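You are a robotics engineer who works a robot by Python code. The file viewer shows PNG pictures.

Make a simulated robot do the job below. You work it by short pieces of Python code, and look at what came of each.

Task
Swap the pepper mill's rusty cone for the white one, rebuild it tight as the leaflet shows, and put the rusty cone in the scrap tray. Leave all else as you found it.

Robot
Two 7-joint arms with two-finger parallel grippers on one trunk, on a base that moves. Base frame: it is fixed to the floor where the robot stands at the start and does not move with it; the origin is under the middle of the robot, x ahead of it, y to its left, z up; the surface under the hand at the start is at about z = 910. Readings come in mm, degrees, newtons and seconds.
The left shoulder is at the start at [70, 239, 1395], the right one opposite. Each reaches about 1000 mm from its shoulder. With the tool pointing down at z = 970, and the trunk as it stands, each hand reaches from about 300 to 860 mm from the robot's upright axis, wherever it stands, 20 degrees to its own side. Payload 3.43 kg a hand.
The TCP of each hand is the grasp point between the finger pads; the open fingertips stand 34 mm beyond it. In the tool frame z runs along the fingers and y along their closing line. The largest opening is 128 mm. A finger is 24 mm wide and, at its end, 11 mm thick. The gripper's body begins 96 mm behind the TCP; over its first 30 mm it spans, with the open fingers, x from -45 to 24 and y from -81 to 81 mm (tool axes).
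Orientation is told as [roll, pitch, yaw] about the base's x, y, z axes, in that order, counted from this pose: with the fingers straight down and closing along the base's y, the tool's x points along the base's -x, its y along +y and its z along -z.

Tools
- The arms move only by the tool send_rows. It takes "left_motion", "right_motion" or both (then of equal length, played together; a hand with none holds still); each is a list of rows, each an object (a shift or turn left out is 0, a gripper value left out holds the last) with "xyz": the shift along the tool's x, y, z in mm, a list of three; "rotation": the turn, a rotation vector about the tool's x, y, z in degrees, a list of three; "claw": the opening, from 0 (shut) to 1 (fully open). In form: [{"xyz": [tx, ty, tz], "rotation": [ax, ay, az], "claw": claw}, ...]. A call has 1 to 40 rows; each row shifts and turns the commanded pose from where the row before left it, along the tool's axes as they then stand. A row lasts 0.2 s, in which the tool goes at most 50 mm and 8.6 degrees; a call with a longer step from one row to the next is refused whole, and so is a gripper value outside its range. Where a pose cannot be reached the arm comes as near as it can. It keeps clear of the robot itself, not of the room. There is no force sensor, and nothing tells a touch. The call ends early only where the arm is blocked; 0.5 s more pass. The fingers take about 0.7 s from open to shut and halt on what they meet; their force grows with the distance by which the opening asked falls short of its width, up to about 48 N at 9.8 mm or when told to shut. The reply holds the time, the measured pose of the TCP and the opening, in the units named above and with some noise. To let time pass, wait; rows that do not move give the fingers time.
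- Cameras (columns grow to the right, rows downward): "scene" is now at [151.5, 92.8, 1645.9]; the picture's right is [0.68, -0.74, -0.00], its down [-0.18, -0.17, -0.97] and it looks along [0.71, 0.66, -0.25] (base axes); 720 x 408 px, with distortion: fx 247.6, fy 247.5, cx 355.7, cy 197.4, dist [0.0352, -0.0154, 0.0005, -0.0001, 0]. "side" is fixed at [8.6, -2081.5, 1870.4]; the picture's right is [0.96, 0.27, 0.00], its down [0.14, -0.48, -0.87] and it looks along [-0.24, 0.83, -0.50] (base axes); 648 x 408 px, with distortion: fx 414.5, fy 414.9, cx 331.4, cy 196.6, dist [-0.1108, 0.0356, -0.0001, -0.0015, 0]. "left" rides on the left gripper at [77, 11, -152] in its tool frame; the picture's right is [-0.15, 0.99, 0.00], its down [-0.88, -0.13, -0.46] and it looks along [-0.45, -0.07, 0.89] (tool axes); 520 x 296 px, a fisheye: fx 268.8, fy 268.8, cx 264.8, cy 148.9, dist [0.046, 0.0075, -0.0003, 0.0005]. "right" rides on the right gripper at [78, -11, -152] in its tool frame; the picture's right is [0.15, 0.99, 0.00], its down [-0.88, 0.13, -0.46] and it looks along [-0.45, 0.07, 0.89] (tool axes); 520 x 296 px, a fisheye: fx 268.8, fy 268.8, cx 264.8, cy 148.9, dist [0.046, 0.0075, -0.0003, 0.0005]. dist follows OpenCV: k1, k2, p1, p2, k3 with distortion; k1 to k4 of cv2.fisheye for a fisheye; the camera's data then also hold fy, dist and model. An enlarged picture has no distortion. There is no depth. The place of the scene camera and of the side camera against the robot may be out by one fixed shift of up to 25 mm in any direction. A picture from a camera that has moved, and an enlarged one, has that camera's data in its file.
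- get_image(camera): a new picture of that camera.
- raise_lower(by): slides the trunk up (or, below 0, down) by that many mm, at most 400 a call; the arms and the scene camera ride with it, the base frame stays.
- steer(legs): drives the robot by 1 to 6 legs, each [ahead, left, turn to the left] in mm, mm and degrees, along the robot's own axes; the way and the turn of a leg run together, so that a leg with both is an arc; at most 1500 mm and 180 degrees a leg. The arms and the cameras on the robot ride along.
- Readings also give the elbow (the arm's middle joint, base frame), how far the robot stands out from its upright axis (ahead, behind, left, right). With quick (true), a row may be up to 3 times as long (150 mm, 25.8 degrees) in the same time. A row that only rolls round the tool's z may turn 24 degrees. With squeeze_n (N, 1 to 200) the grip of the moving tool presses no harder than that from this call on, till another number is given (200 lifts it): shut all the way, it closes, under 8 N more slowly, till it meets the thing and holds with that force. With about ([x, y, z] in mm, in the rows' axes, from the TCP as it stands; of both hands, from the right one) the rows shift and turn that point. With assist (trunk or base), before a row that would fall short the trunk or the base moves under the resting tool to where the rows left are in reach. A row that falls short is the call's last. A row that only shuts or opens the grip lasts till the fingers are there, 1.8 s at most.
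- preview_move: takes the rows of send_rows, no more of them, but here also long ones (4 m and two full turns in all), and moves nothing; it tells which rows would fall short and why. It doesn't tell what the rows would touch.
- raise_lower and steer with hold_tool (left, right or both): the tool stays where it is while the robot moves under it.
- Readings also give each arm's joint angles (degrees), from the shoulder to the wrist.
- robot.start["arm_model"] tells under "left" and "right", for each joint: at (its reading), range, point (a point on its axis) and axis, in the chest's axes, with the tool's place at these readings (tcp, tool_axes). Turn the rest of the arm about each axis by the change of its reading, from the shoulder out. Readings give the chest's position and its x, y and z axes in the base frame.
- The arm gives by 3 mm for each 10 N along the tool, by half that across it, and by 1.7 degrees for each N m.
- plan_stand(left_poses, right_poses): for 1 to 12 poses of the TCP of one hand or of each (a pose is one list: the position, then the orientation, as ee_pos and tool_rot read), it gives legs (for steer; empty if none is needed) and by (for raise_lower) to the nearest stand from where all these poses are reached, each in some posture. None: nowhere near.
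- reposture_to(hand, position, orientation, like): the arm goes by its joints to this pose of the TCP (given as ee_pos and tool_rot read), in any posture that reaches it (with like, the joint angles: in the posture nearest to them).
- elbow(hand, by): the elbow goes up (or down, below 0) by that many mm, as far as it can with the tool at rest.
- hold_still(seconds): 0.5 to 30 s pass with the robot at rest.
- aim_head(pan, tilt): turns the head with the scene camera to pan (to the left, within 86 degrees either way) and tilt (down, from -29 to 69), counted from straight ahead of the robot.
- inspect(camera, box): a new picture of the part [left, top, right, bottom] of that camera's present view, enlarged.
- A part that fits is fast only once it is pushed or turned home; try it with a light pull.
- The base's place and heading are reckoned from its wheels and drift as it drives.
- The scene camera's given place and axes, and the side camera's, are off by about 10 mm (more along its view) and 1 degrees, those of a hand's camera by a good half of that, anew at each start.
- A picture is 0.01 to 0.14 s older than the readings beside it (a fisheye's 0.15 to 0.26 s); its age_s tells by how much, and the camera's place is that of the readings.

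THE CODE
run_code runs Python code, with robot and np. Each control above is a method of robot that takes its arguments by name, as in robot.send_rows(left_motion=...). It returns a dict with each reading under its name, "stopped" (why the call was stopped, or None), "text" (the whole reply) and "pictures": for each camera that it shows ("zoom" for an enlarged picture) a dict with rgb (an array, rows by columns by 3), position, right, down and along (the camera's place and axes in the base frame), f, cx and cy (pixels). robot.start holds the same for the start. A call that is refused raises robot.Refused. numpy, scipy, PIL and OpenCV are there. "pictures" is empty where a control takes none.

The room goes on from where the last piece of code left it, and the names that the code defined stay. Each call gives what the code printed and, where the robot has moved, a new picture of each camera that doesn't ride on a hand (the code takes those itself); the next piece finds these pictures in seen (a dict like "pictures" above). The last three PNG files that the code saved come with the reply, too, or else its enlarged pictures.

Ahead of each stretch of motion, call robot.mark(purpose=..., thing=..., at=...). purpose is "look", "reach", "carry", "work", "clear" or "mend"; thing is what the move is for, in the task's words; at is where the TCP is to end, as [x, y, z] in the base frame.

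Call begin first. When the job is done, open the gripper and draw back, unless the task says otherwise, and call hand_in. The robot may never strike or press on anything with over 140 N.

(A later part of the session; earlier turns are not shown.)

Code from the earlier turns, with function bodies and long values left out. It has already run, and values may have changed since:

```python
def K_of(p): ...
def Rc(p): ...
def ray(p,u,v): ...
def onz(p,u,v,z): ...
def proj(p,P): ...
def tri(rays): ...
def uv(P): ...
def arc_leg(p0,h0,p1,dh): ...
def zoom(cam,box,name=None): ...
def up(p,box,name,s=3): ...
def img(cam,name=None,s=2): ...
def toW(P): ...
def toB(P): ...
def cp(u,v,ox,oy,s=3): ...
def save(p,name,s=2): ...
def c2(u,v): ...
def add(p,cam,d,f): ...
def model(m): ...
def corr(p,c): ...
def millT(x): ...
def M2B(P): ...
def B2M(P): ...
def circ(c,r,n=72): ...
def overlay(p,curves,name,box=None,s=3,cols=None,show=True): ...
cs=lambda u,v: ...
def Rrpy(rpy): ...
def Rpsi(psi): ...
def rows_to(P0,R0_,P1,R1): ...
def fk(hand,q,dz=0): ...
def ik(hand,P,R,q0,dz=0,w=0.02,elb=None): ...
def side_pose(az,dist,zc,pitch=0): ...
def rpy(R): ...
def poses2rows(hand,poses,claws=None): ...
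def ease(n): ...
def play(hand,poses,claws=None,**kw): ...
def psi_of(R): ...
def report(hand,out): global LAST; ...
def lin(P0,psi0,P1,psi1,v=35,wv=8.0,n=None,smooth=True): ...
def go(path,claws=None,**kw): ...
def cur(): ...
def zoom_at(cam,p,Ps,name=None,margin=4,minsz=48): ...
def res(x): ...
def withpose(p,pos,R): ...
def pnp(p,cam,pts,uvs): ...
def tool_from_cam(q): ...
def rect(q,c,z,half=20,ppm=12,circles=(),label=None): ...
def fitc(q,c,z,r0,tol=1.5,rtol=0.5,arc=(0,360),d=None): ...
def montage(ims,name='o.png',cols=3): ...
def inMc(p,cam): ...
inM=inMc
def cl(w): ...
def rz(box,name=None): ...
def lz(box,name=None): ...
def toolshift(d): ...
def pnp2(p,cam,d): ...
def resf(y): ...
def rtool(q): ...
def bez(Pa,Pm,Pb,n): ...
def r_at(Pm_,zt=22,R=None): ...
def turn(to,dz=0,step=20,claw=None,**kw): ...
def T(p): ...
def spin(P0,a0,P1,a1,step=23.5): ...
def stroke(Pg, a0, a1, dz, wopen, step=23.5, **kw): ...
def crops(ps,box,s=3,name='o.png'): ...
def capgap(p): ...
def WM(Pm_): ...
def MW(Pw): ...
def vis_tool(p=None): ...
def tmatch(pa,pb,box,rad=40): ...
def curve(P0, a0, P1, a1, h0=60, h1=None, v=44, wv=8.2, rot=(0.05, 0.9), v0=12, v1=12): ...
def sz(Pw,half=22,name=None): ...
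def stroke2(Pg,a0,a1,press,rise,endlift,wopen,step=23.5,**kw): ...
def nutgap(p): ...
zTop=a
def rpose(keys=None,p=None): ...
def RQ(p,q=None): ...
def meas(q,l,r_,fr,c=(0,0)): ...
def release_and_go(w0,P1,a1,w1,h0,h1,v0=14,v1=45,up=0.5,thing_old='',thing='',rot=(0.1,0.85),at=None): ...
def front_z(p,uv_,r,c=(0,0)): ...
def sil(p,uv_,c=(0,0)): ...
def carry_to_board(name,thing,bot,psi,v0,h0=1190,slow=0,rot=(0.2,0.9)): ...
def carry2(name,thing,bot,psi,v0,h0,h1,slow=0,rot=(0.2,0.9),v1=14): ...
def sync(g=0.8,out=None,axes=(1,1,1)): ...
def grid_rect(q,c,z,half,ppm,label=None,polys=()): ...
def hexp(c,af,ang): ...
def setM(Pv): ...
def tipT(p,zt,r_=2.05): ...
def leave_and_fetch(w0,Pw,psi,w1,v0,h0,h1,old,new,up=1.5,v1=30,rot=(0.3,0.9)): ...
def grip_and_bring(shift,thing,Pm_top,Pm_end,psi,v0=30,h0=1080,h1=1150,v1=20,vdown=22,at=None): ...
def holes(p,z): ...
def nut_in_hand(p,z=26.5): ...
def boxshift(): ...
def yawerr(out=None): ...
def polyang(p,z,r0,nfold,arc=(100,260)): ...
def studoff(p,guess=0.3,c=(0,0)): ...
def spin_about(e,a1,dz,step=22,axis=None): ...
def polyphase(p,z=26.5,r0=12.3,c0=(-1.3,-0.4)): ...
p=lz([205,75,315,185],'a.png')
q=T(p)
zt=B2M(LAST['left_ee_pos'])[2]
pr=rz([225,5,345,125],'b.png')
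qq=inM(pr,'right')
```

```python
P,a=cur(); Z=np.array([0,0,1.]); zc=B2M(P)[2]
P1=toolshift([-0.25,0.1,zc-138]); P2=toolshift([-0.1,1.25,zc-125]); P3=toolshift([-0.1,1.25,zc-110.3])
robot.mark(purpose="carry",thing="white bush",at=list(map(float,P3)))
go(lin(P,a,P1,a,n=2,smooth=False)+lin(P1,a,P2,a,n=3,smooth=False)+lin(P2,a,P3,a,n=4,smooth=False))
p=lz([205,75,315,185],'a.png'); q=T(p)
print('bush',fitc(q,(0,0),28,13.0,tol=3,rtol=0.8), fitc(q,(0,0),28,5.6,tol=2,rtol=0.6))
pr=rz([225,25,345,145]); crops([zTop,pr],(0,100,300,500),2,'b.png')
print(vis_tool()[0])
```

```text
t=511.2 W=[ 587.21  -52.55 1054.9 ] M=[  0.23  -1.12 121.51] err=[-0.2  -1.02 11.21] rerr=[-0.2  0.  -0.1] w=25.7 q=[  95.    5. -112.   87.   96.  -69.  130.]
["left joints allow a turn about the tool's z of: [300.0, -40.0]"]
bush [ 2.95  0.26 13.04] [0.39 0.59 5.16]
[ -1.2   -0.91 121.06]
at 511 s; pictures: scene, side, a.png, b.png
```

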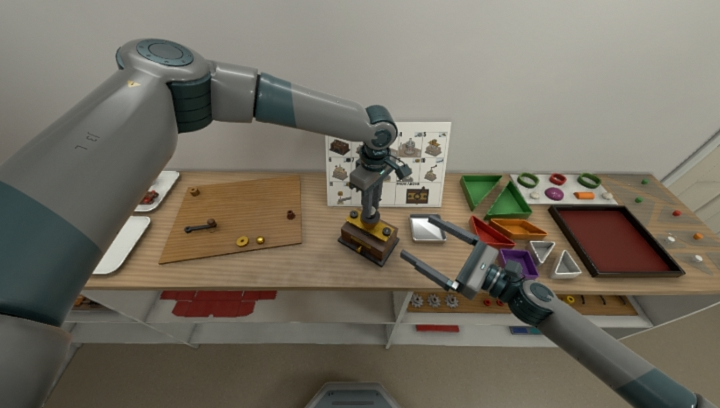

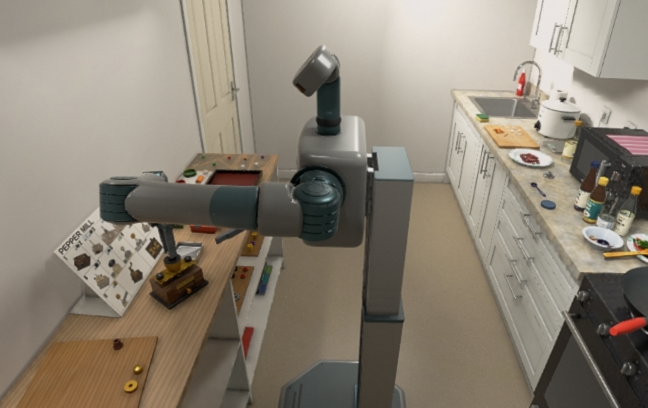

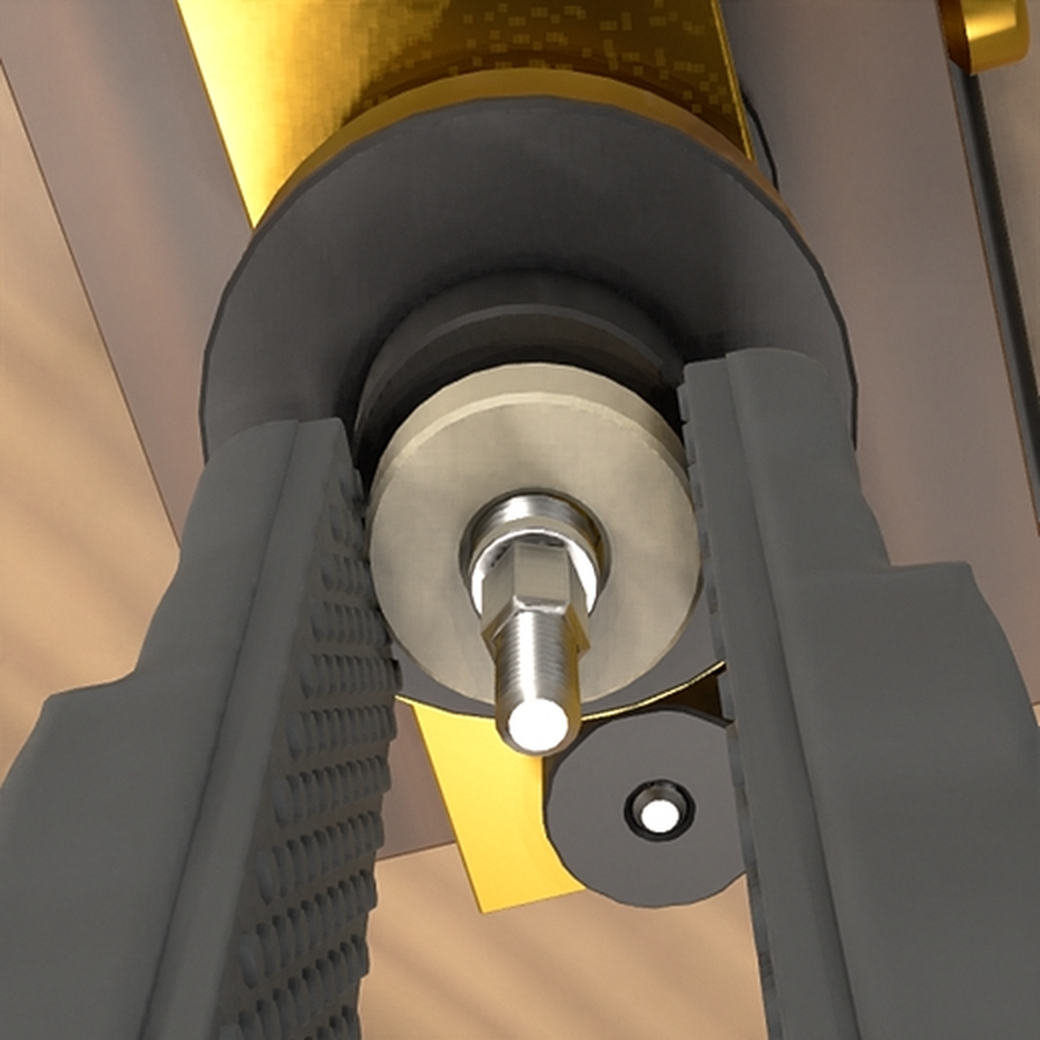

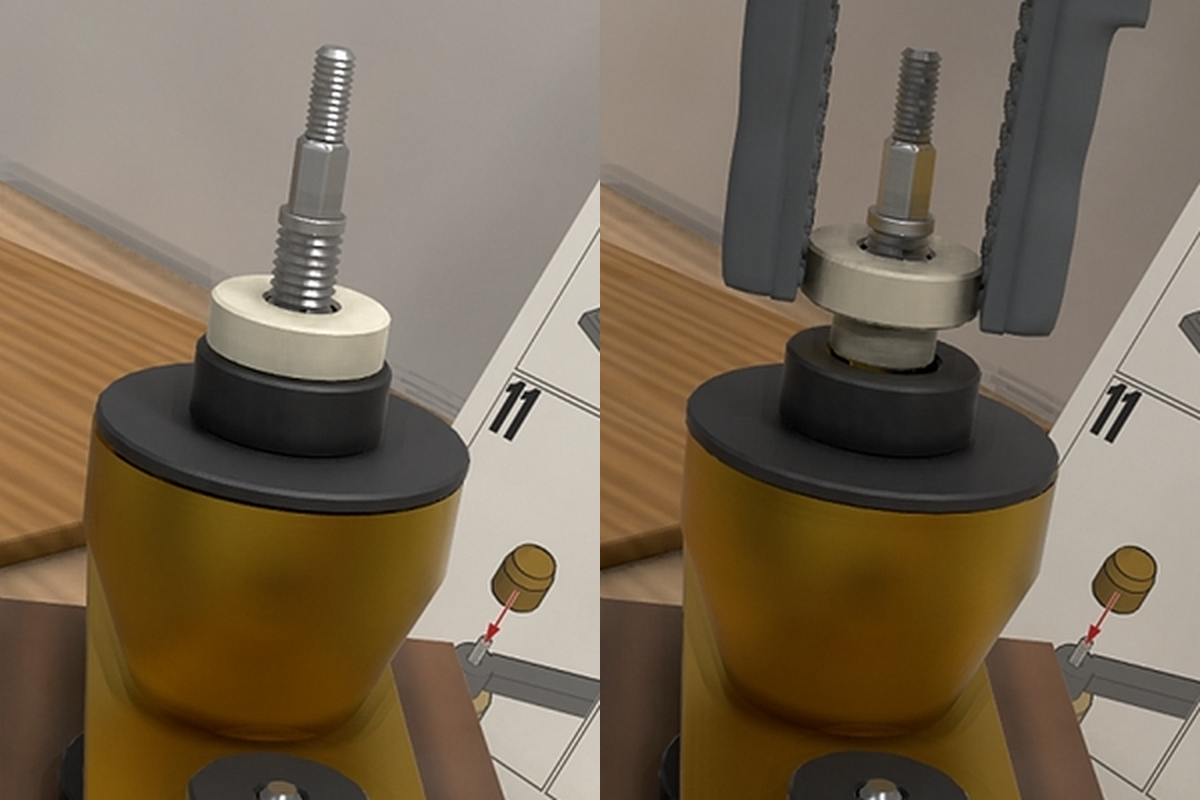

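```python
zt=121.4
print(fitc(q,(0,0),zt-77.4,14.3,tol=3,rtol=0,arc=(-70,70)),fitc(q,(0,0),zt-66.5,28.8,tol=3,rtol=0.3,arc=(-60,60)),fitc(q,(0,0),zt-67.4,28.3,tol=3,rtol=0.,arc=(160,200)))
print('bush',fitc(q,(0,-.2),28,12.9,tol=1,rtol=0),fitc(q,(0,-.2),28,5.96,tol=1,rtol=0,arc=(-100,100)),'tip',fitc(q,(0,0),zt-121.8,2.05,tol=3,rtol=0))
z2=rz([240,60,272,92],'b.png')
montage([rect(q,(0,0),zt-77.4,20,24,[(0,-.2,14.3),(0,-.2,15)])],'a.png',2)
```

```text
[-3.67 -0.78 14.3 ] [ 1.51 -0.58 28.52] [ 0.62 -0.09 28.3 ]
bush [-0.09 -0.25 12.9 ] [ 0.08 -0.25  5.96] tip [0.01 0.   2.05]
at 511 s; pictures: b.png, a.png
```

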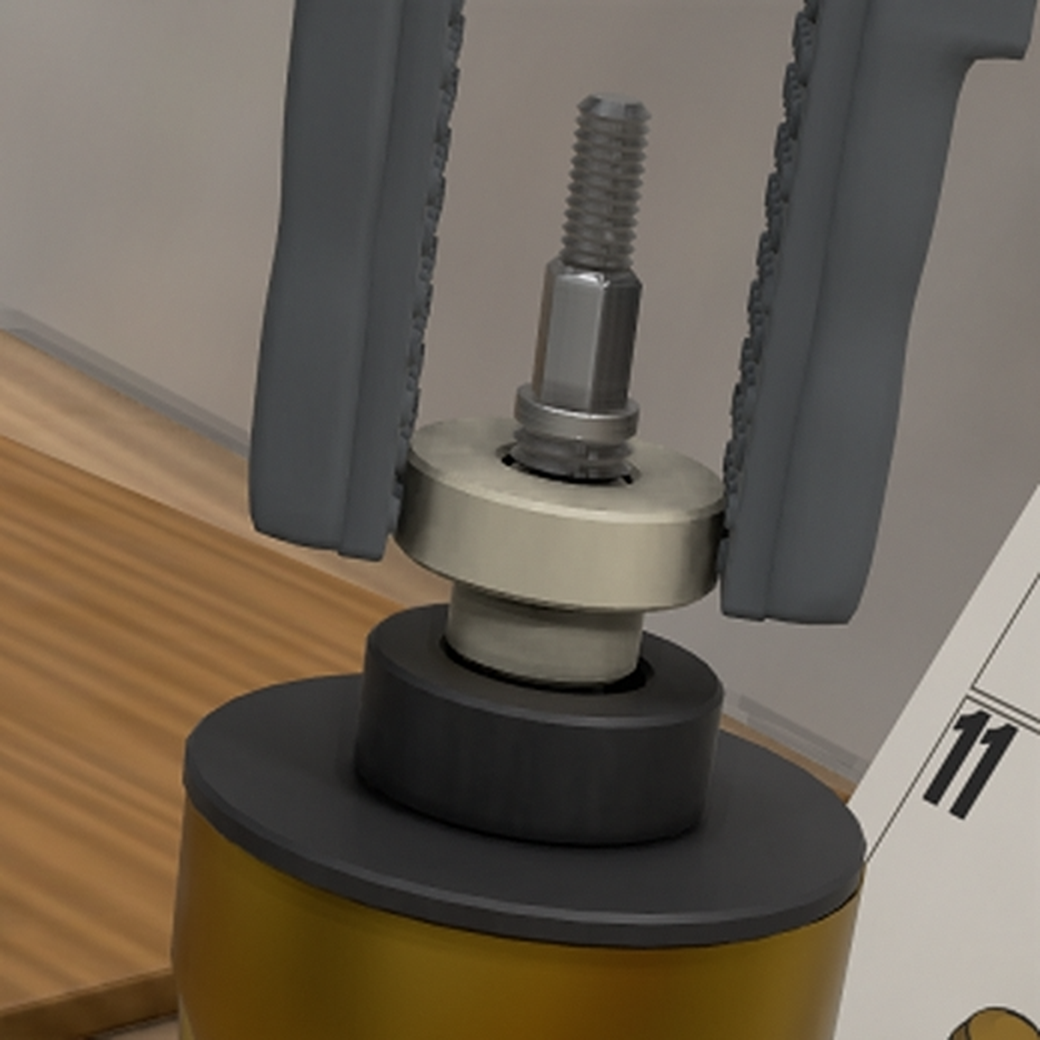

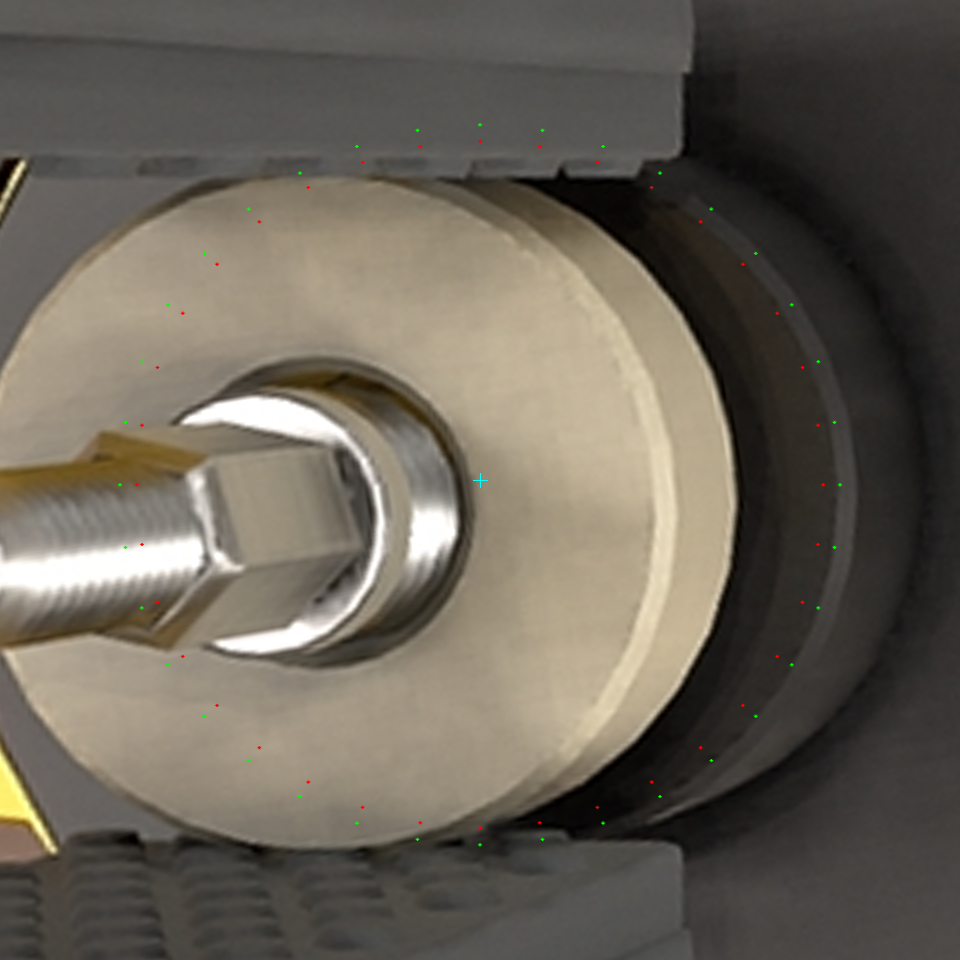

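```python
qq=inM(z2,'right')
print('boss',meas(qq,(366,645),(724,692),[(540,722)]))
print('stem',meas(qq,(447,625),(641,660),[(540,682)]))
P,a=cur(); zc=B2M(P)[2]
P1=toolshift([0.55,-0.3,zc-122.2]); P2=toolshift([0.55,-0.3,zc-116.5])
robot.mark(purpose="mend",thing="white bush",at=list(map(float,M2B([0,-1,113]))))
go([(P1,a),(P1,a)]+lin(P1,a,P2,a+8,n=4,smooth=False))
p=lz([205,75,315,185]); q=T(p)
z2=rz([240,60,272,92],'b.png')
zt=B2M(LAST['left_ee_pos'])[2]
montage([rect(q,(0,0),zt-77.4,20,24,[(0,-.2,14.3),(0,-.2,15)])],'a.png',2)
```

```text
boss (array([14.92,  0.14]), [77.0])
stem (array([ 8.12, -0.25]), [78.1])
t=512.8 W=[ 588.66  -52.08 1049.9 ] M=[ -0.98  -0.18 116.51] err=[1.38 0.06 0.01] rerr=[-0.3 -0.2  0.2] w=25.7 q=[  94.    5. -112.   88.   96.  -69.  138.]
["left joints allow a turn about the tool's z of: [310.0, -30.0]"]
at 513 s; pictures: scene, side, b.png, a.png
```

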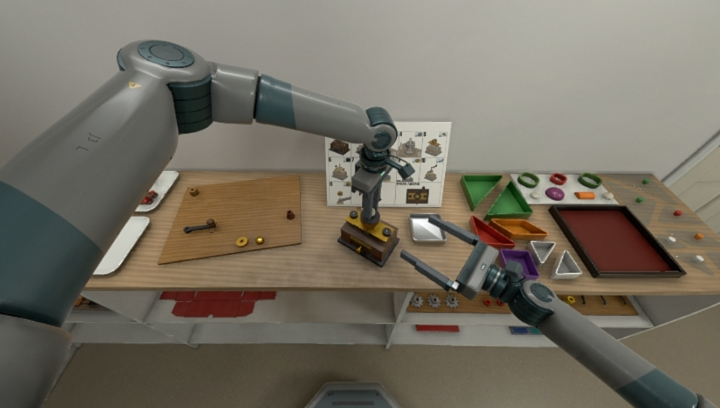

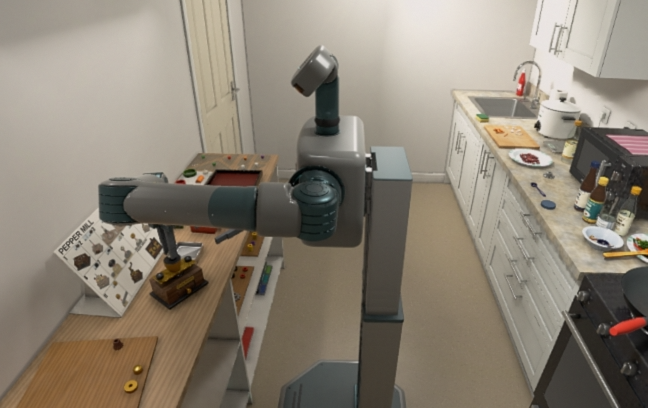

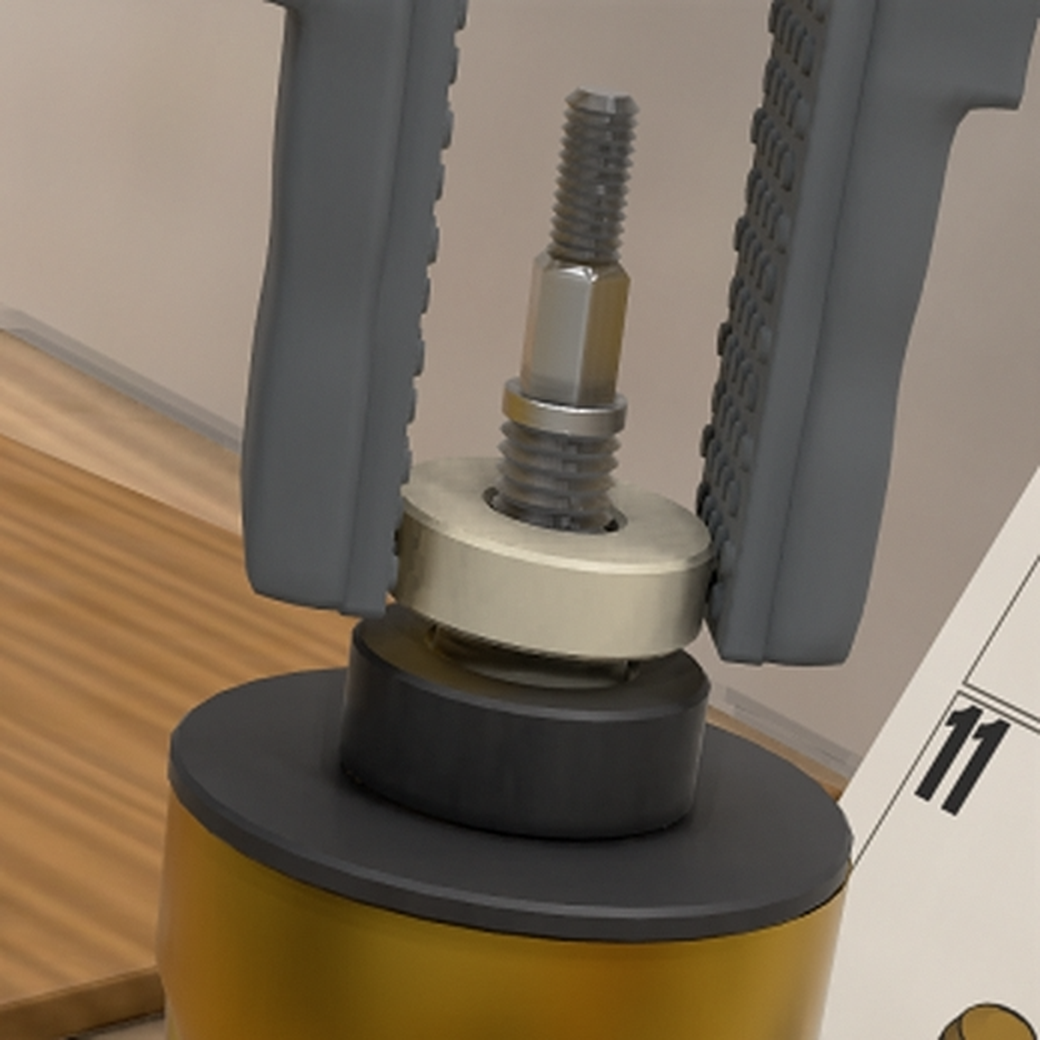

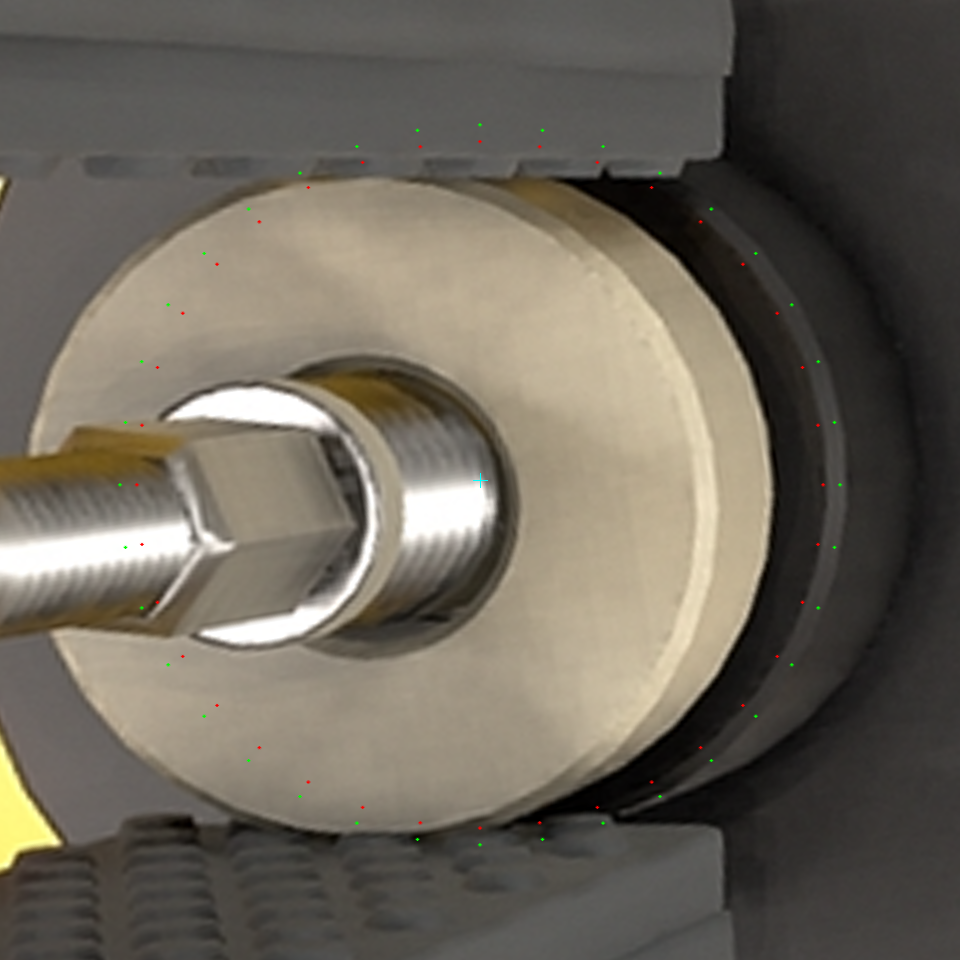

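```python
P,a=cur(); P2=P-np.array([0,0,5.8])
robot.mark(purpose="carry",thing="white bush",at=list(map(float,P2)))
go(lin(P,a,P2,a,n=2,smooth=False))
pr=rz([225,25,345,145]); crops([zTop,pr],(0,100,300,500),2,'b.png')
print(vis_tool()[0])
```

```text
t=513.7 W=[ 588.27  -52.4  1048.2 ] M=[ -0.5   -0.33 114.81] err=[ 0.99 -0.25  4.11] rerr=[-0.1 -0.1 -0.2] w=25.7 q=[  94.    5. -112.   88.   95.  -68.  138.]
["left joints allow a turn about the tool's z of: [310.0, -30.0]"]
[ -1.34  -0.87 113.99]
at 514 s; pictures: scene, side, b.png
```

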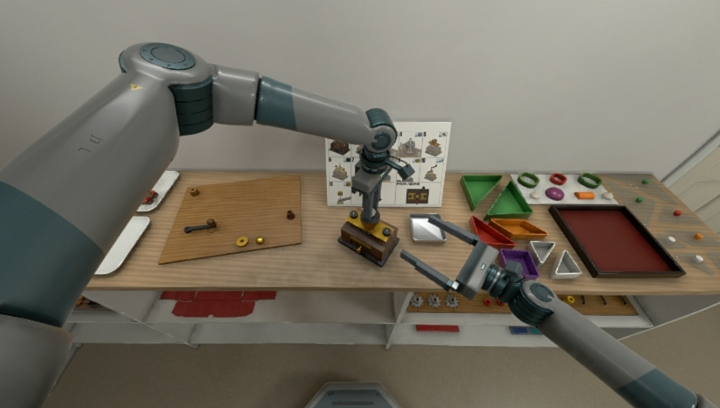

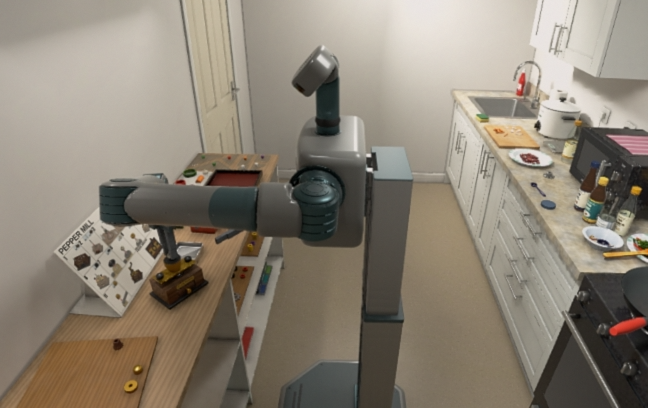

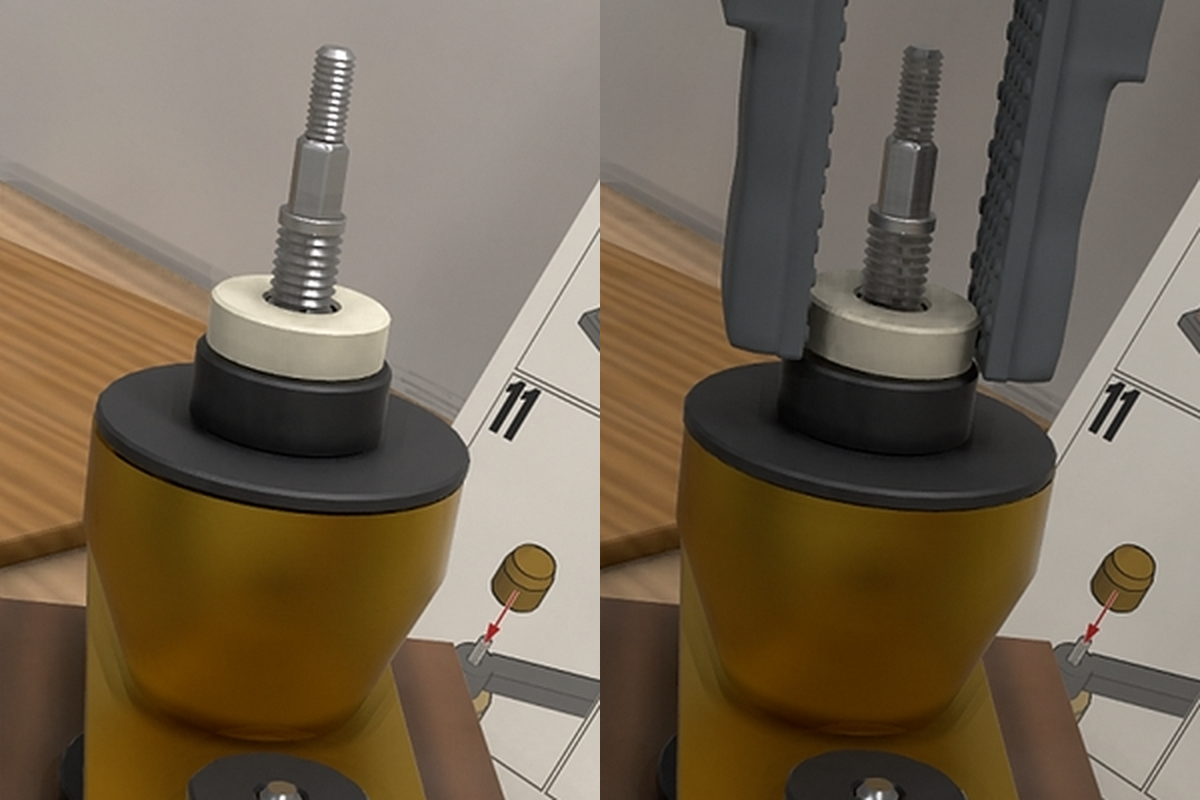

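```python
r=leave_and_fetch(36,[580,355,905.3],50,46,50,1150,1080,"white bush","brass nut",up=3.7,v1=30)
p=lz([205,75,315,185],'a.png'); q=T(p)
print(fitc(q,(0,0),26,17.3,tol=4,rtol=0.8), fitc(q,(0,0),26,5.9,tol=4,rtol=0.6))
pr=rz([225,25,345,145]); crops([zTop,pr],(0,100,300,500),2,'b.png'); zB=pr
```

```text
t=514.7 W=[ 586.72  -52.85 1047.8 ] M=[  0.74  -1.36 114.41] err=[-0.56 -0.7   0.01] rerr=[-0.1 -0.1 -0.1] w=35.6 q=[  94.    6. -112.   88.   95.  -68.  139.]
["left joints allow a turn about the tool's z of: [310.0, -30.0]"]
t=519.5 W=[580.11 356.59 904.6 ] M=[-335.19 -235.52  -28.79] err=[ 0.11  1.59 -0.7 ] rerr=[ 0.1 -0.  -0.2] w=45.7 q=[  85.   48. -123.   94.   83.  -54.  100.]
["left joints allow a turn about the tool's z of: [270.0, -70.0]"]
[-0.49 -1.28 17.34] [-0.44 -1.33  5.96]
at 520 s; pictures: scene, side, a.png, b.png
```

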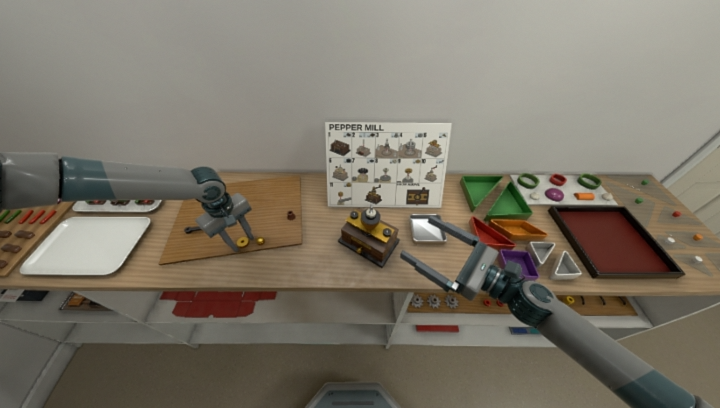

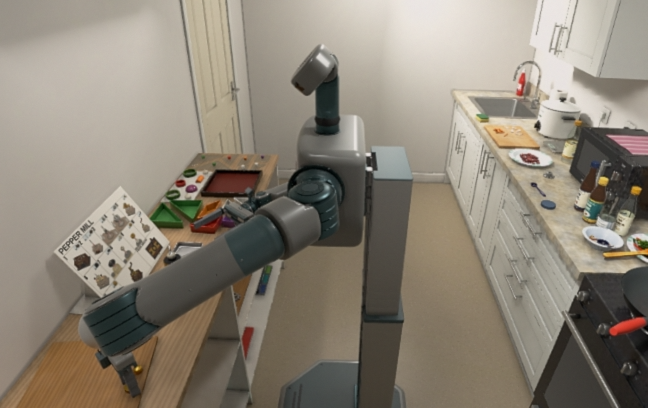

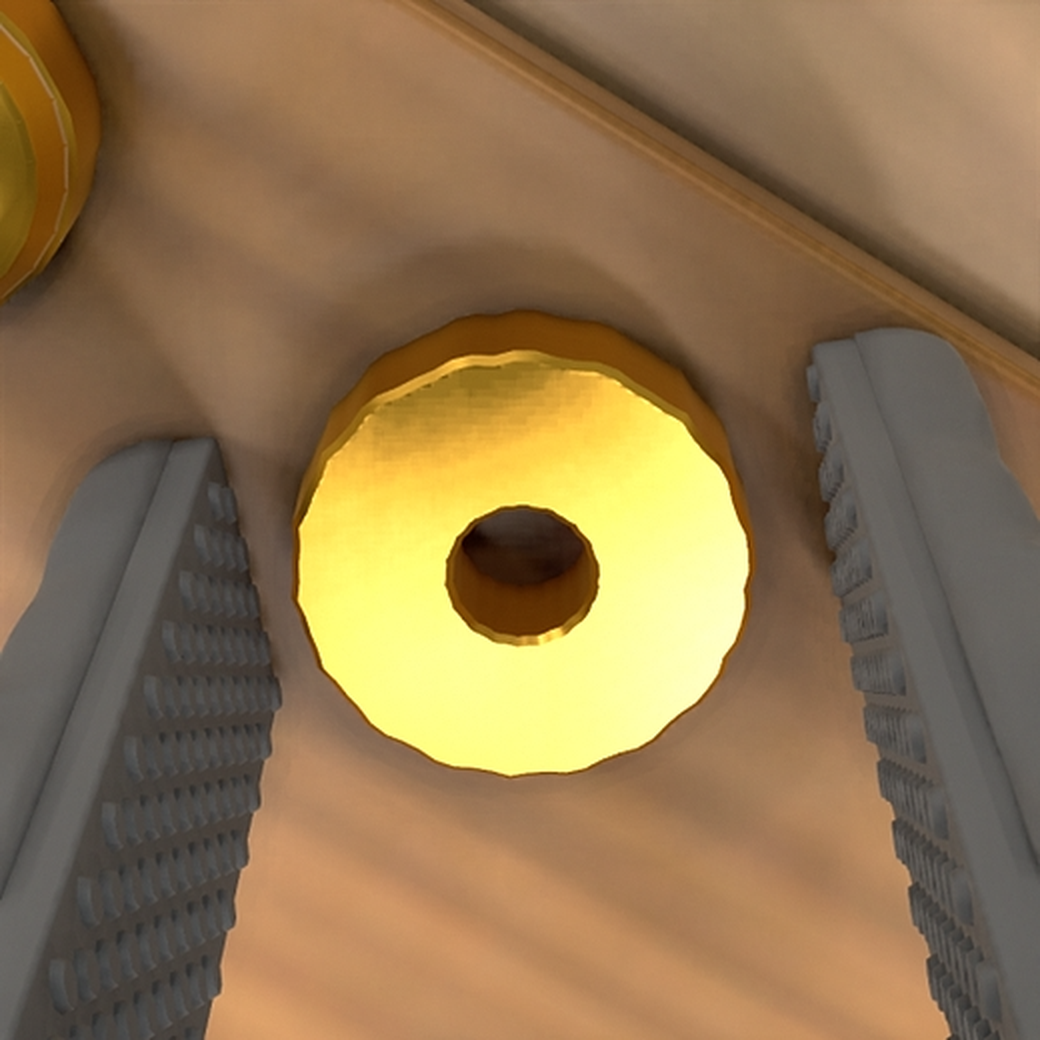

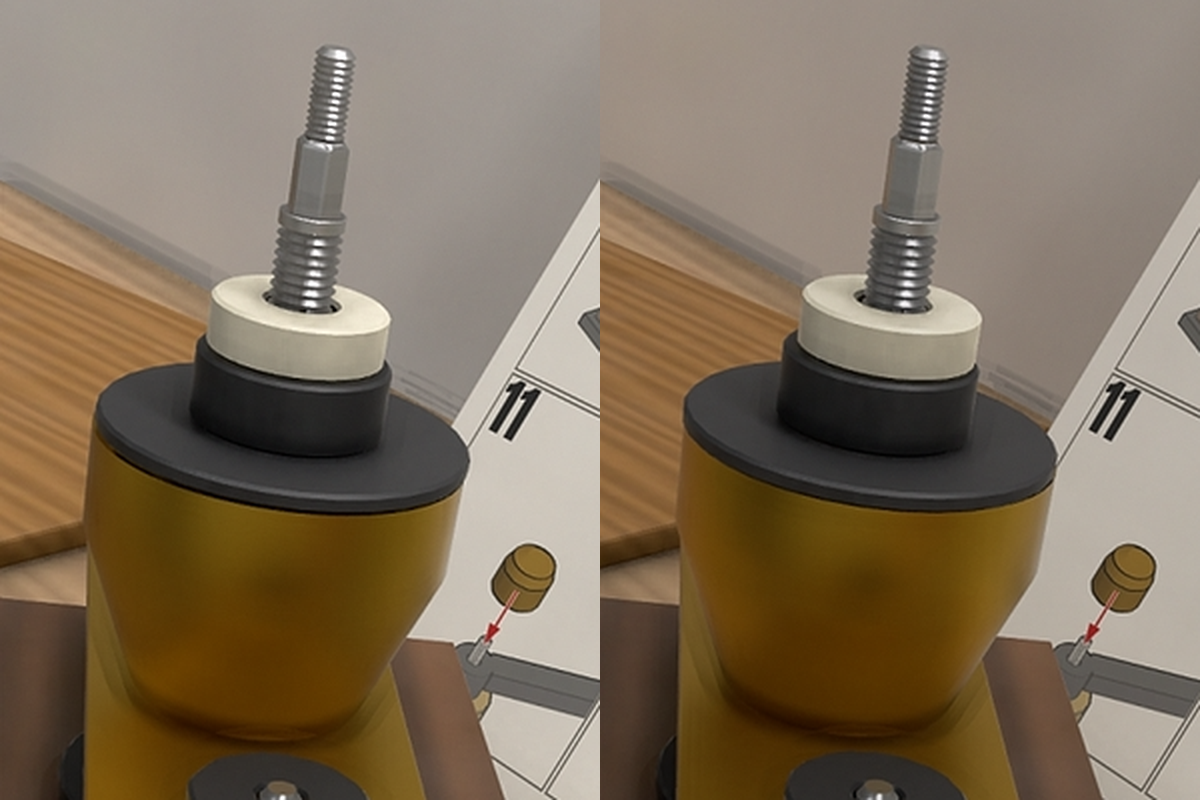

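```python
sync(0.6)
r=grip_and_bring([-0.45,-1.0,0],"brass nut",[-0.7,-0.7,166],[-0.7,-0.7,140],50,v0=30,h0=1100,h1=1160,vdown=16,at=[0,0,125])
p=lz([205,75,315,185],'a.png'); q=T(p)
zt=B2M(LAST['left_ee_pos'])[2]
print('nut',fitc(q,(0,0),26,17.3,tol=2,rtol=0.5), fitc(q,(0,0),26,5.96,tol=1.5,rtol=0.,arc=(-110,110)),'tip',fitc(q,(0,0),zt-121.8,2.05,tol=3,rtol=0))
pr=rz([238,35,288,85],'b.png')
print(vis_tool()[0])
```

```text
t=520.5 W=[581.41 355.97 905.2 ] M=[-335.39 -234.1   -28.19] err=[0.28 0.31 0.32] rerr=[ 0.1 -0.  -0.2] w=32.4 q=[  85.   47. -123.   94.   83.  -54.  100.]
["left joints allow a turn about the tool's z of: [270.0, -70.0]"]
[(-288, -202, 100), (-262, -183, 123), (-231, -162, 142), (-199, -139, 158), (-166, -116, 171), (-133, -93, 182), (-102, -71, 190), (-72, -50, 195), (-45, -31, 198), (-21, -15, 197), (-3, -2, 191), (-1, -1, 175), (-1, -1, 166), (-1, -1, 158), (-1, -1, 148), (-1, -1, 140)]
t=525.6 W=[ 589.25  -53.46 1074.2 ] M=[ -0.16   1.08 140.81] err=[ 1.17 -1.44  0.81] rerr=[ 0.   0.  -0.2] w=32.4 q=[  95.    6. -110.   88.   96.  -70.  131.]
["left joints allow a turn about the tool's z of: [300.0, -40.0]"]
nut [-0.42 -0.26 17.32] [-0.37 -0.3   5.96] tip [-1.51  0.75  2.05]
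[  0.69   1.03 140.84]
at 526 s; pictures: scene, side, a.png, b.png
```

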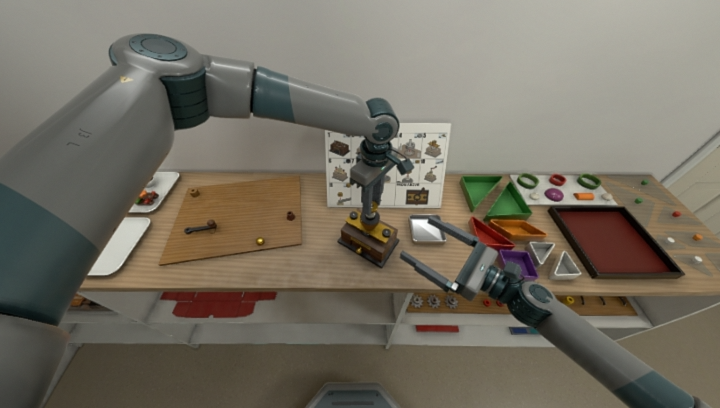

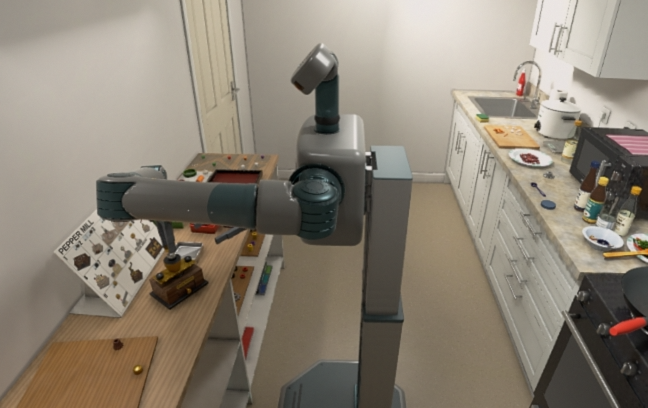

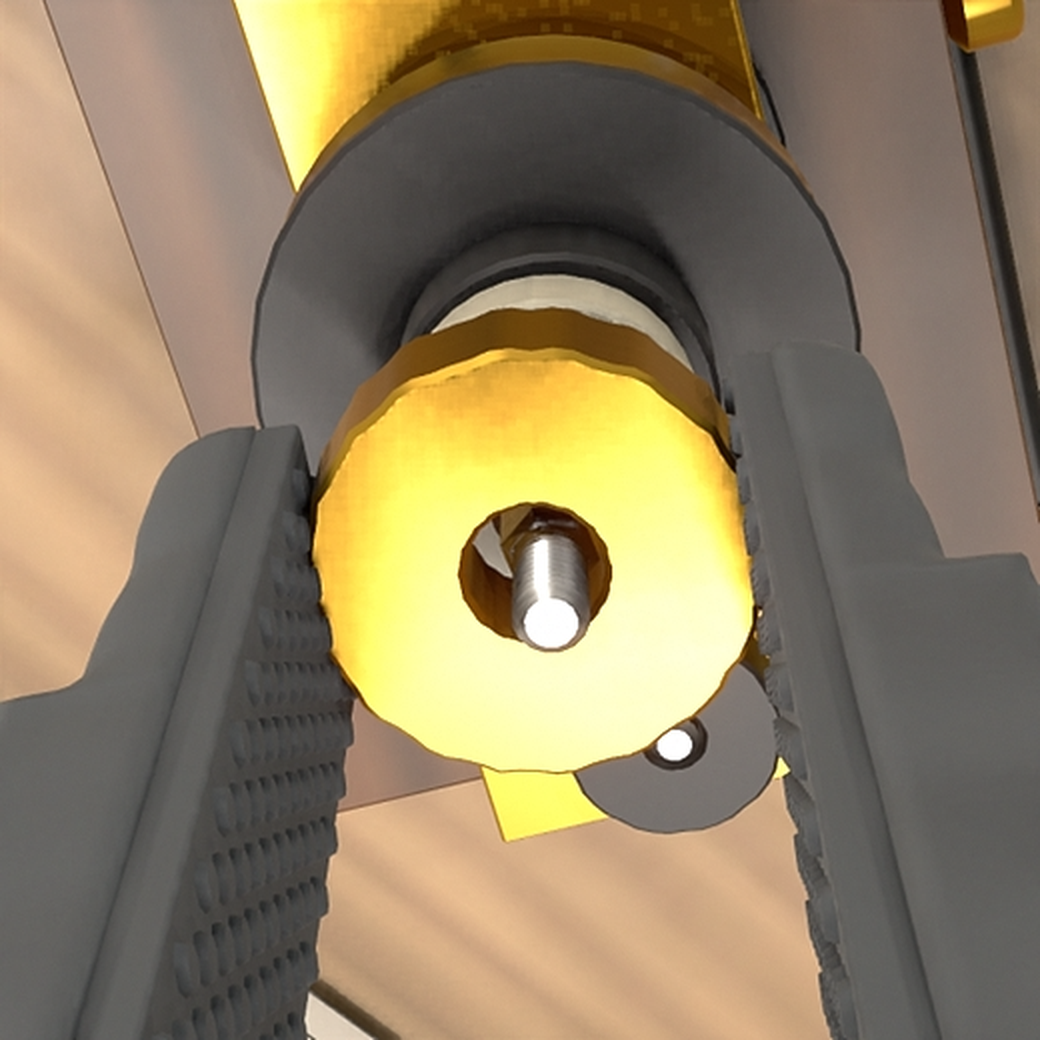

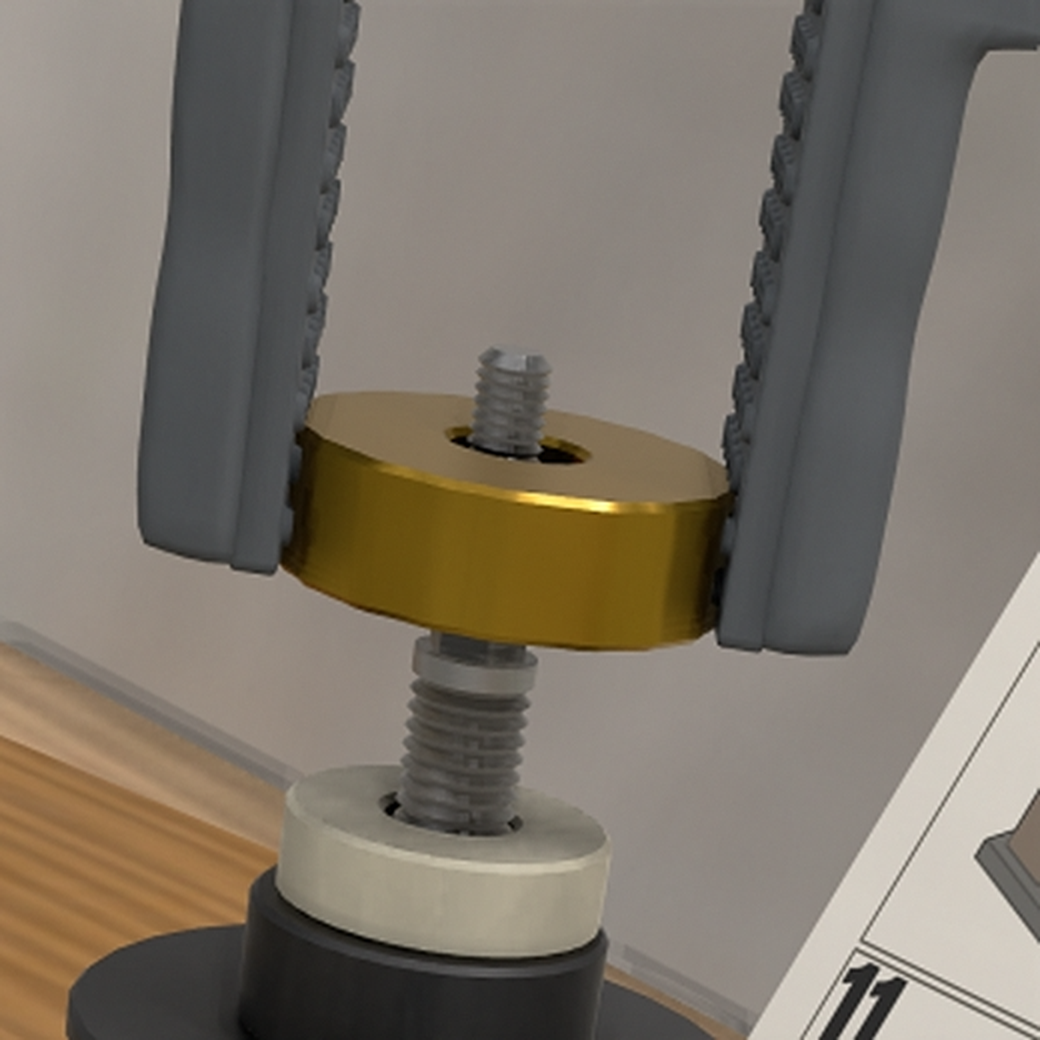

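```python
P,a=cur(); zc=B2M(P)[2]
P1=toolshift([-1.0,0.9,3]); P2=toolshift([-1.0,0.9,zc-128]); P3=toolshift([-1.0,0.9,zc-121.5])
robot.mark(purpose="carry",thing="brass nut",at=list(map(float,P3)))
go([(P1,a)]+lin(P1,a,P2,a+12,n=3,smooth=False)+lin(P2,a+12,P3,85,n=3,smooth=False))
p=lz([205,75,315,185],'a.png'); q=T(p)
zt=B2M(LAST['left_ee_pos'])[2]
print('nut',fitc(q,(0,0),26,17.3,tol=2,rtol=0.5),'tip',fitc(q,(0,0),zt-121.8,2.05,tol=3,rtol=0))
pr=rz([238,35,288,85],'b.png')
print(vis_tool()[0], B2M(cur()[0]))
```

```text
t=527.5 W=[ 587.15  -51.92 1061.6 ] M=[ -0.27  -1.52 128.21] err=[-0.88 -1.25  6.71] rerr=[ 0.  -0.1  0.1] w=32.4 q=[  96.    5. -113.   88.   97.  -68.  165.]
["left joints allow a turn about the tool's z of: [330.0, -10.0]"]
nut [-0.4  -0.29 17.29] tip [-0.85 -0.44  2.05]
[ -2.6    0.25 126.86] [ -1.79  -1.49 121.5 ]
at 528 s; pictures: scene, side, a.png, b.png
```

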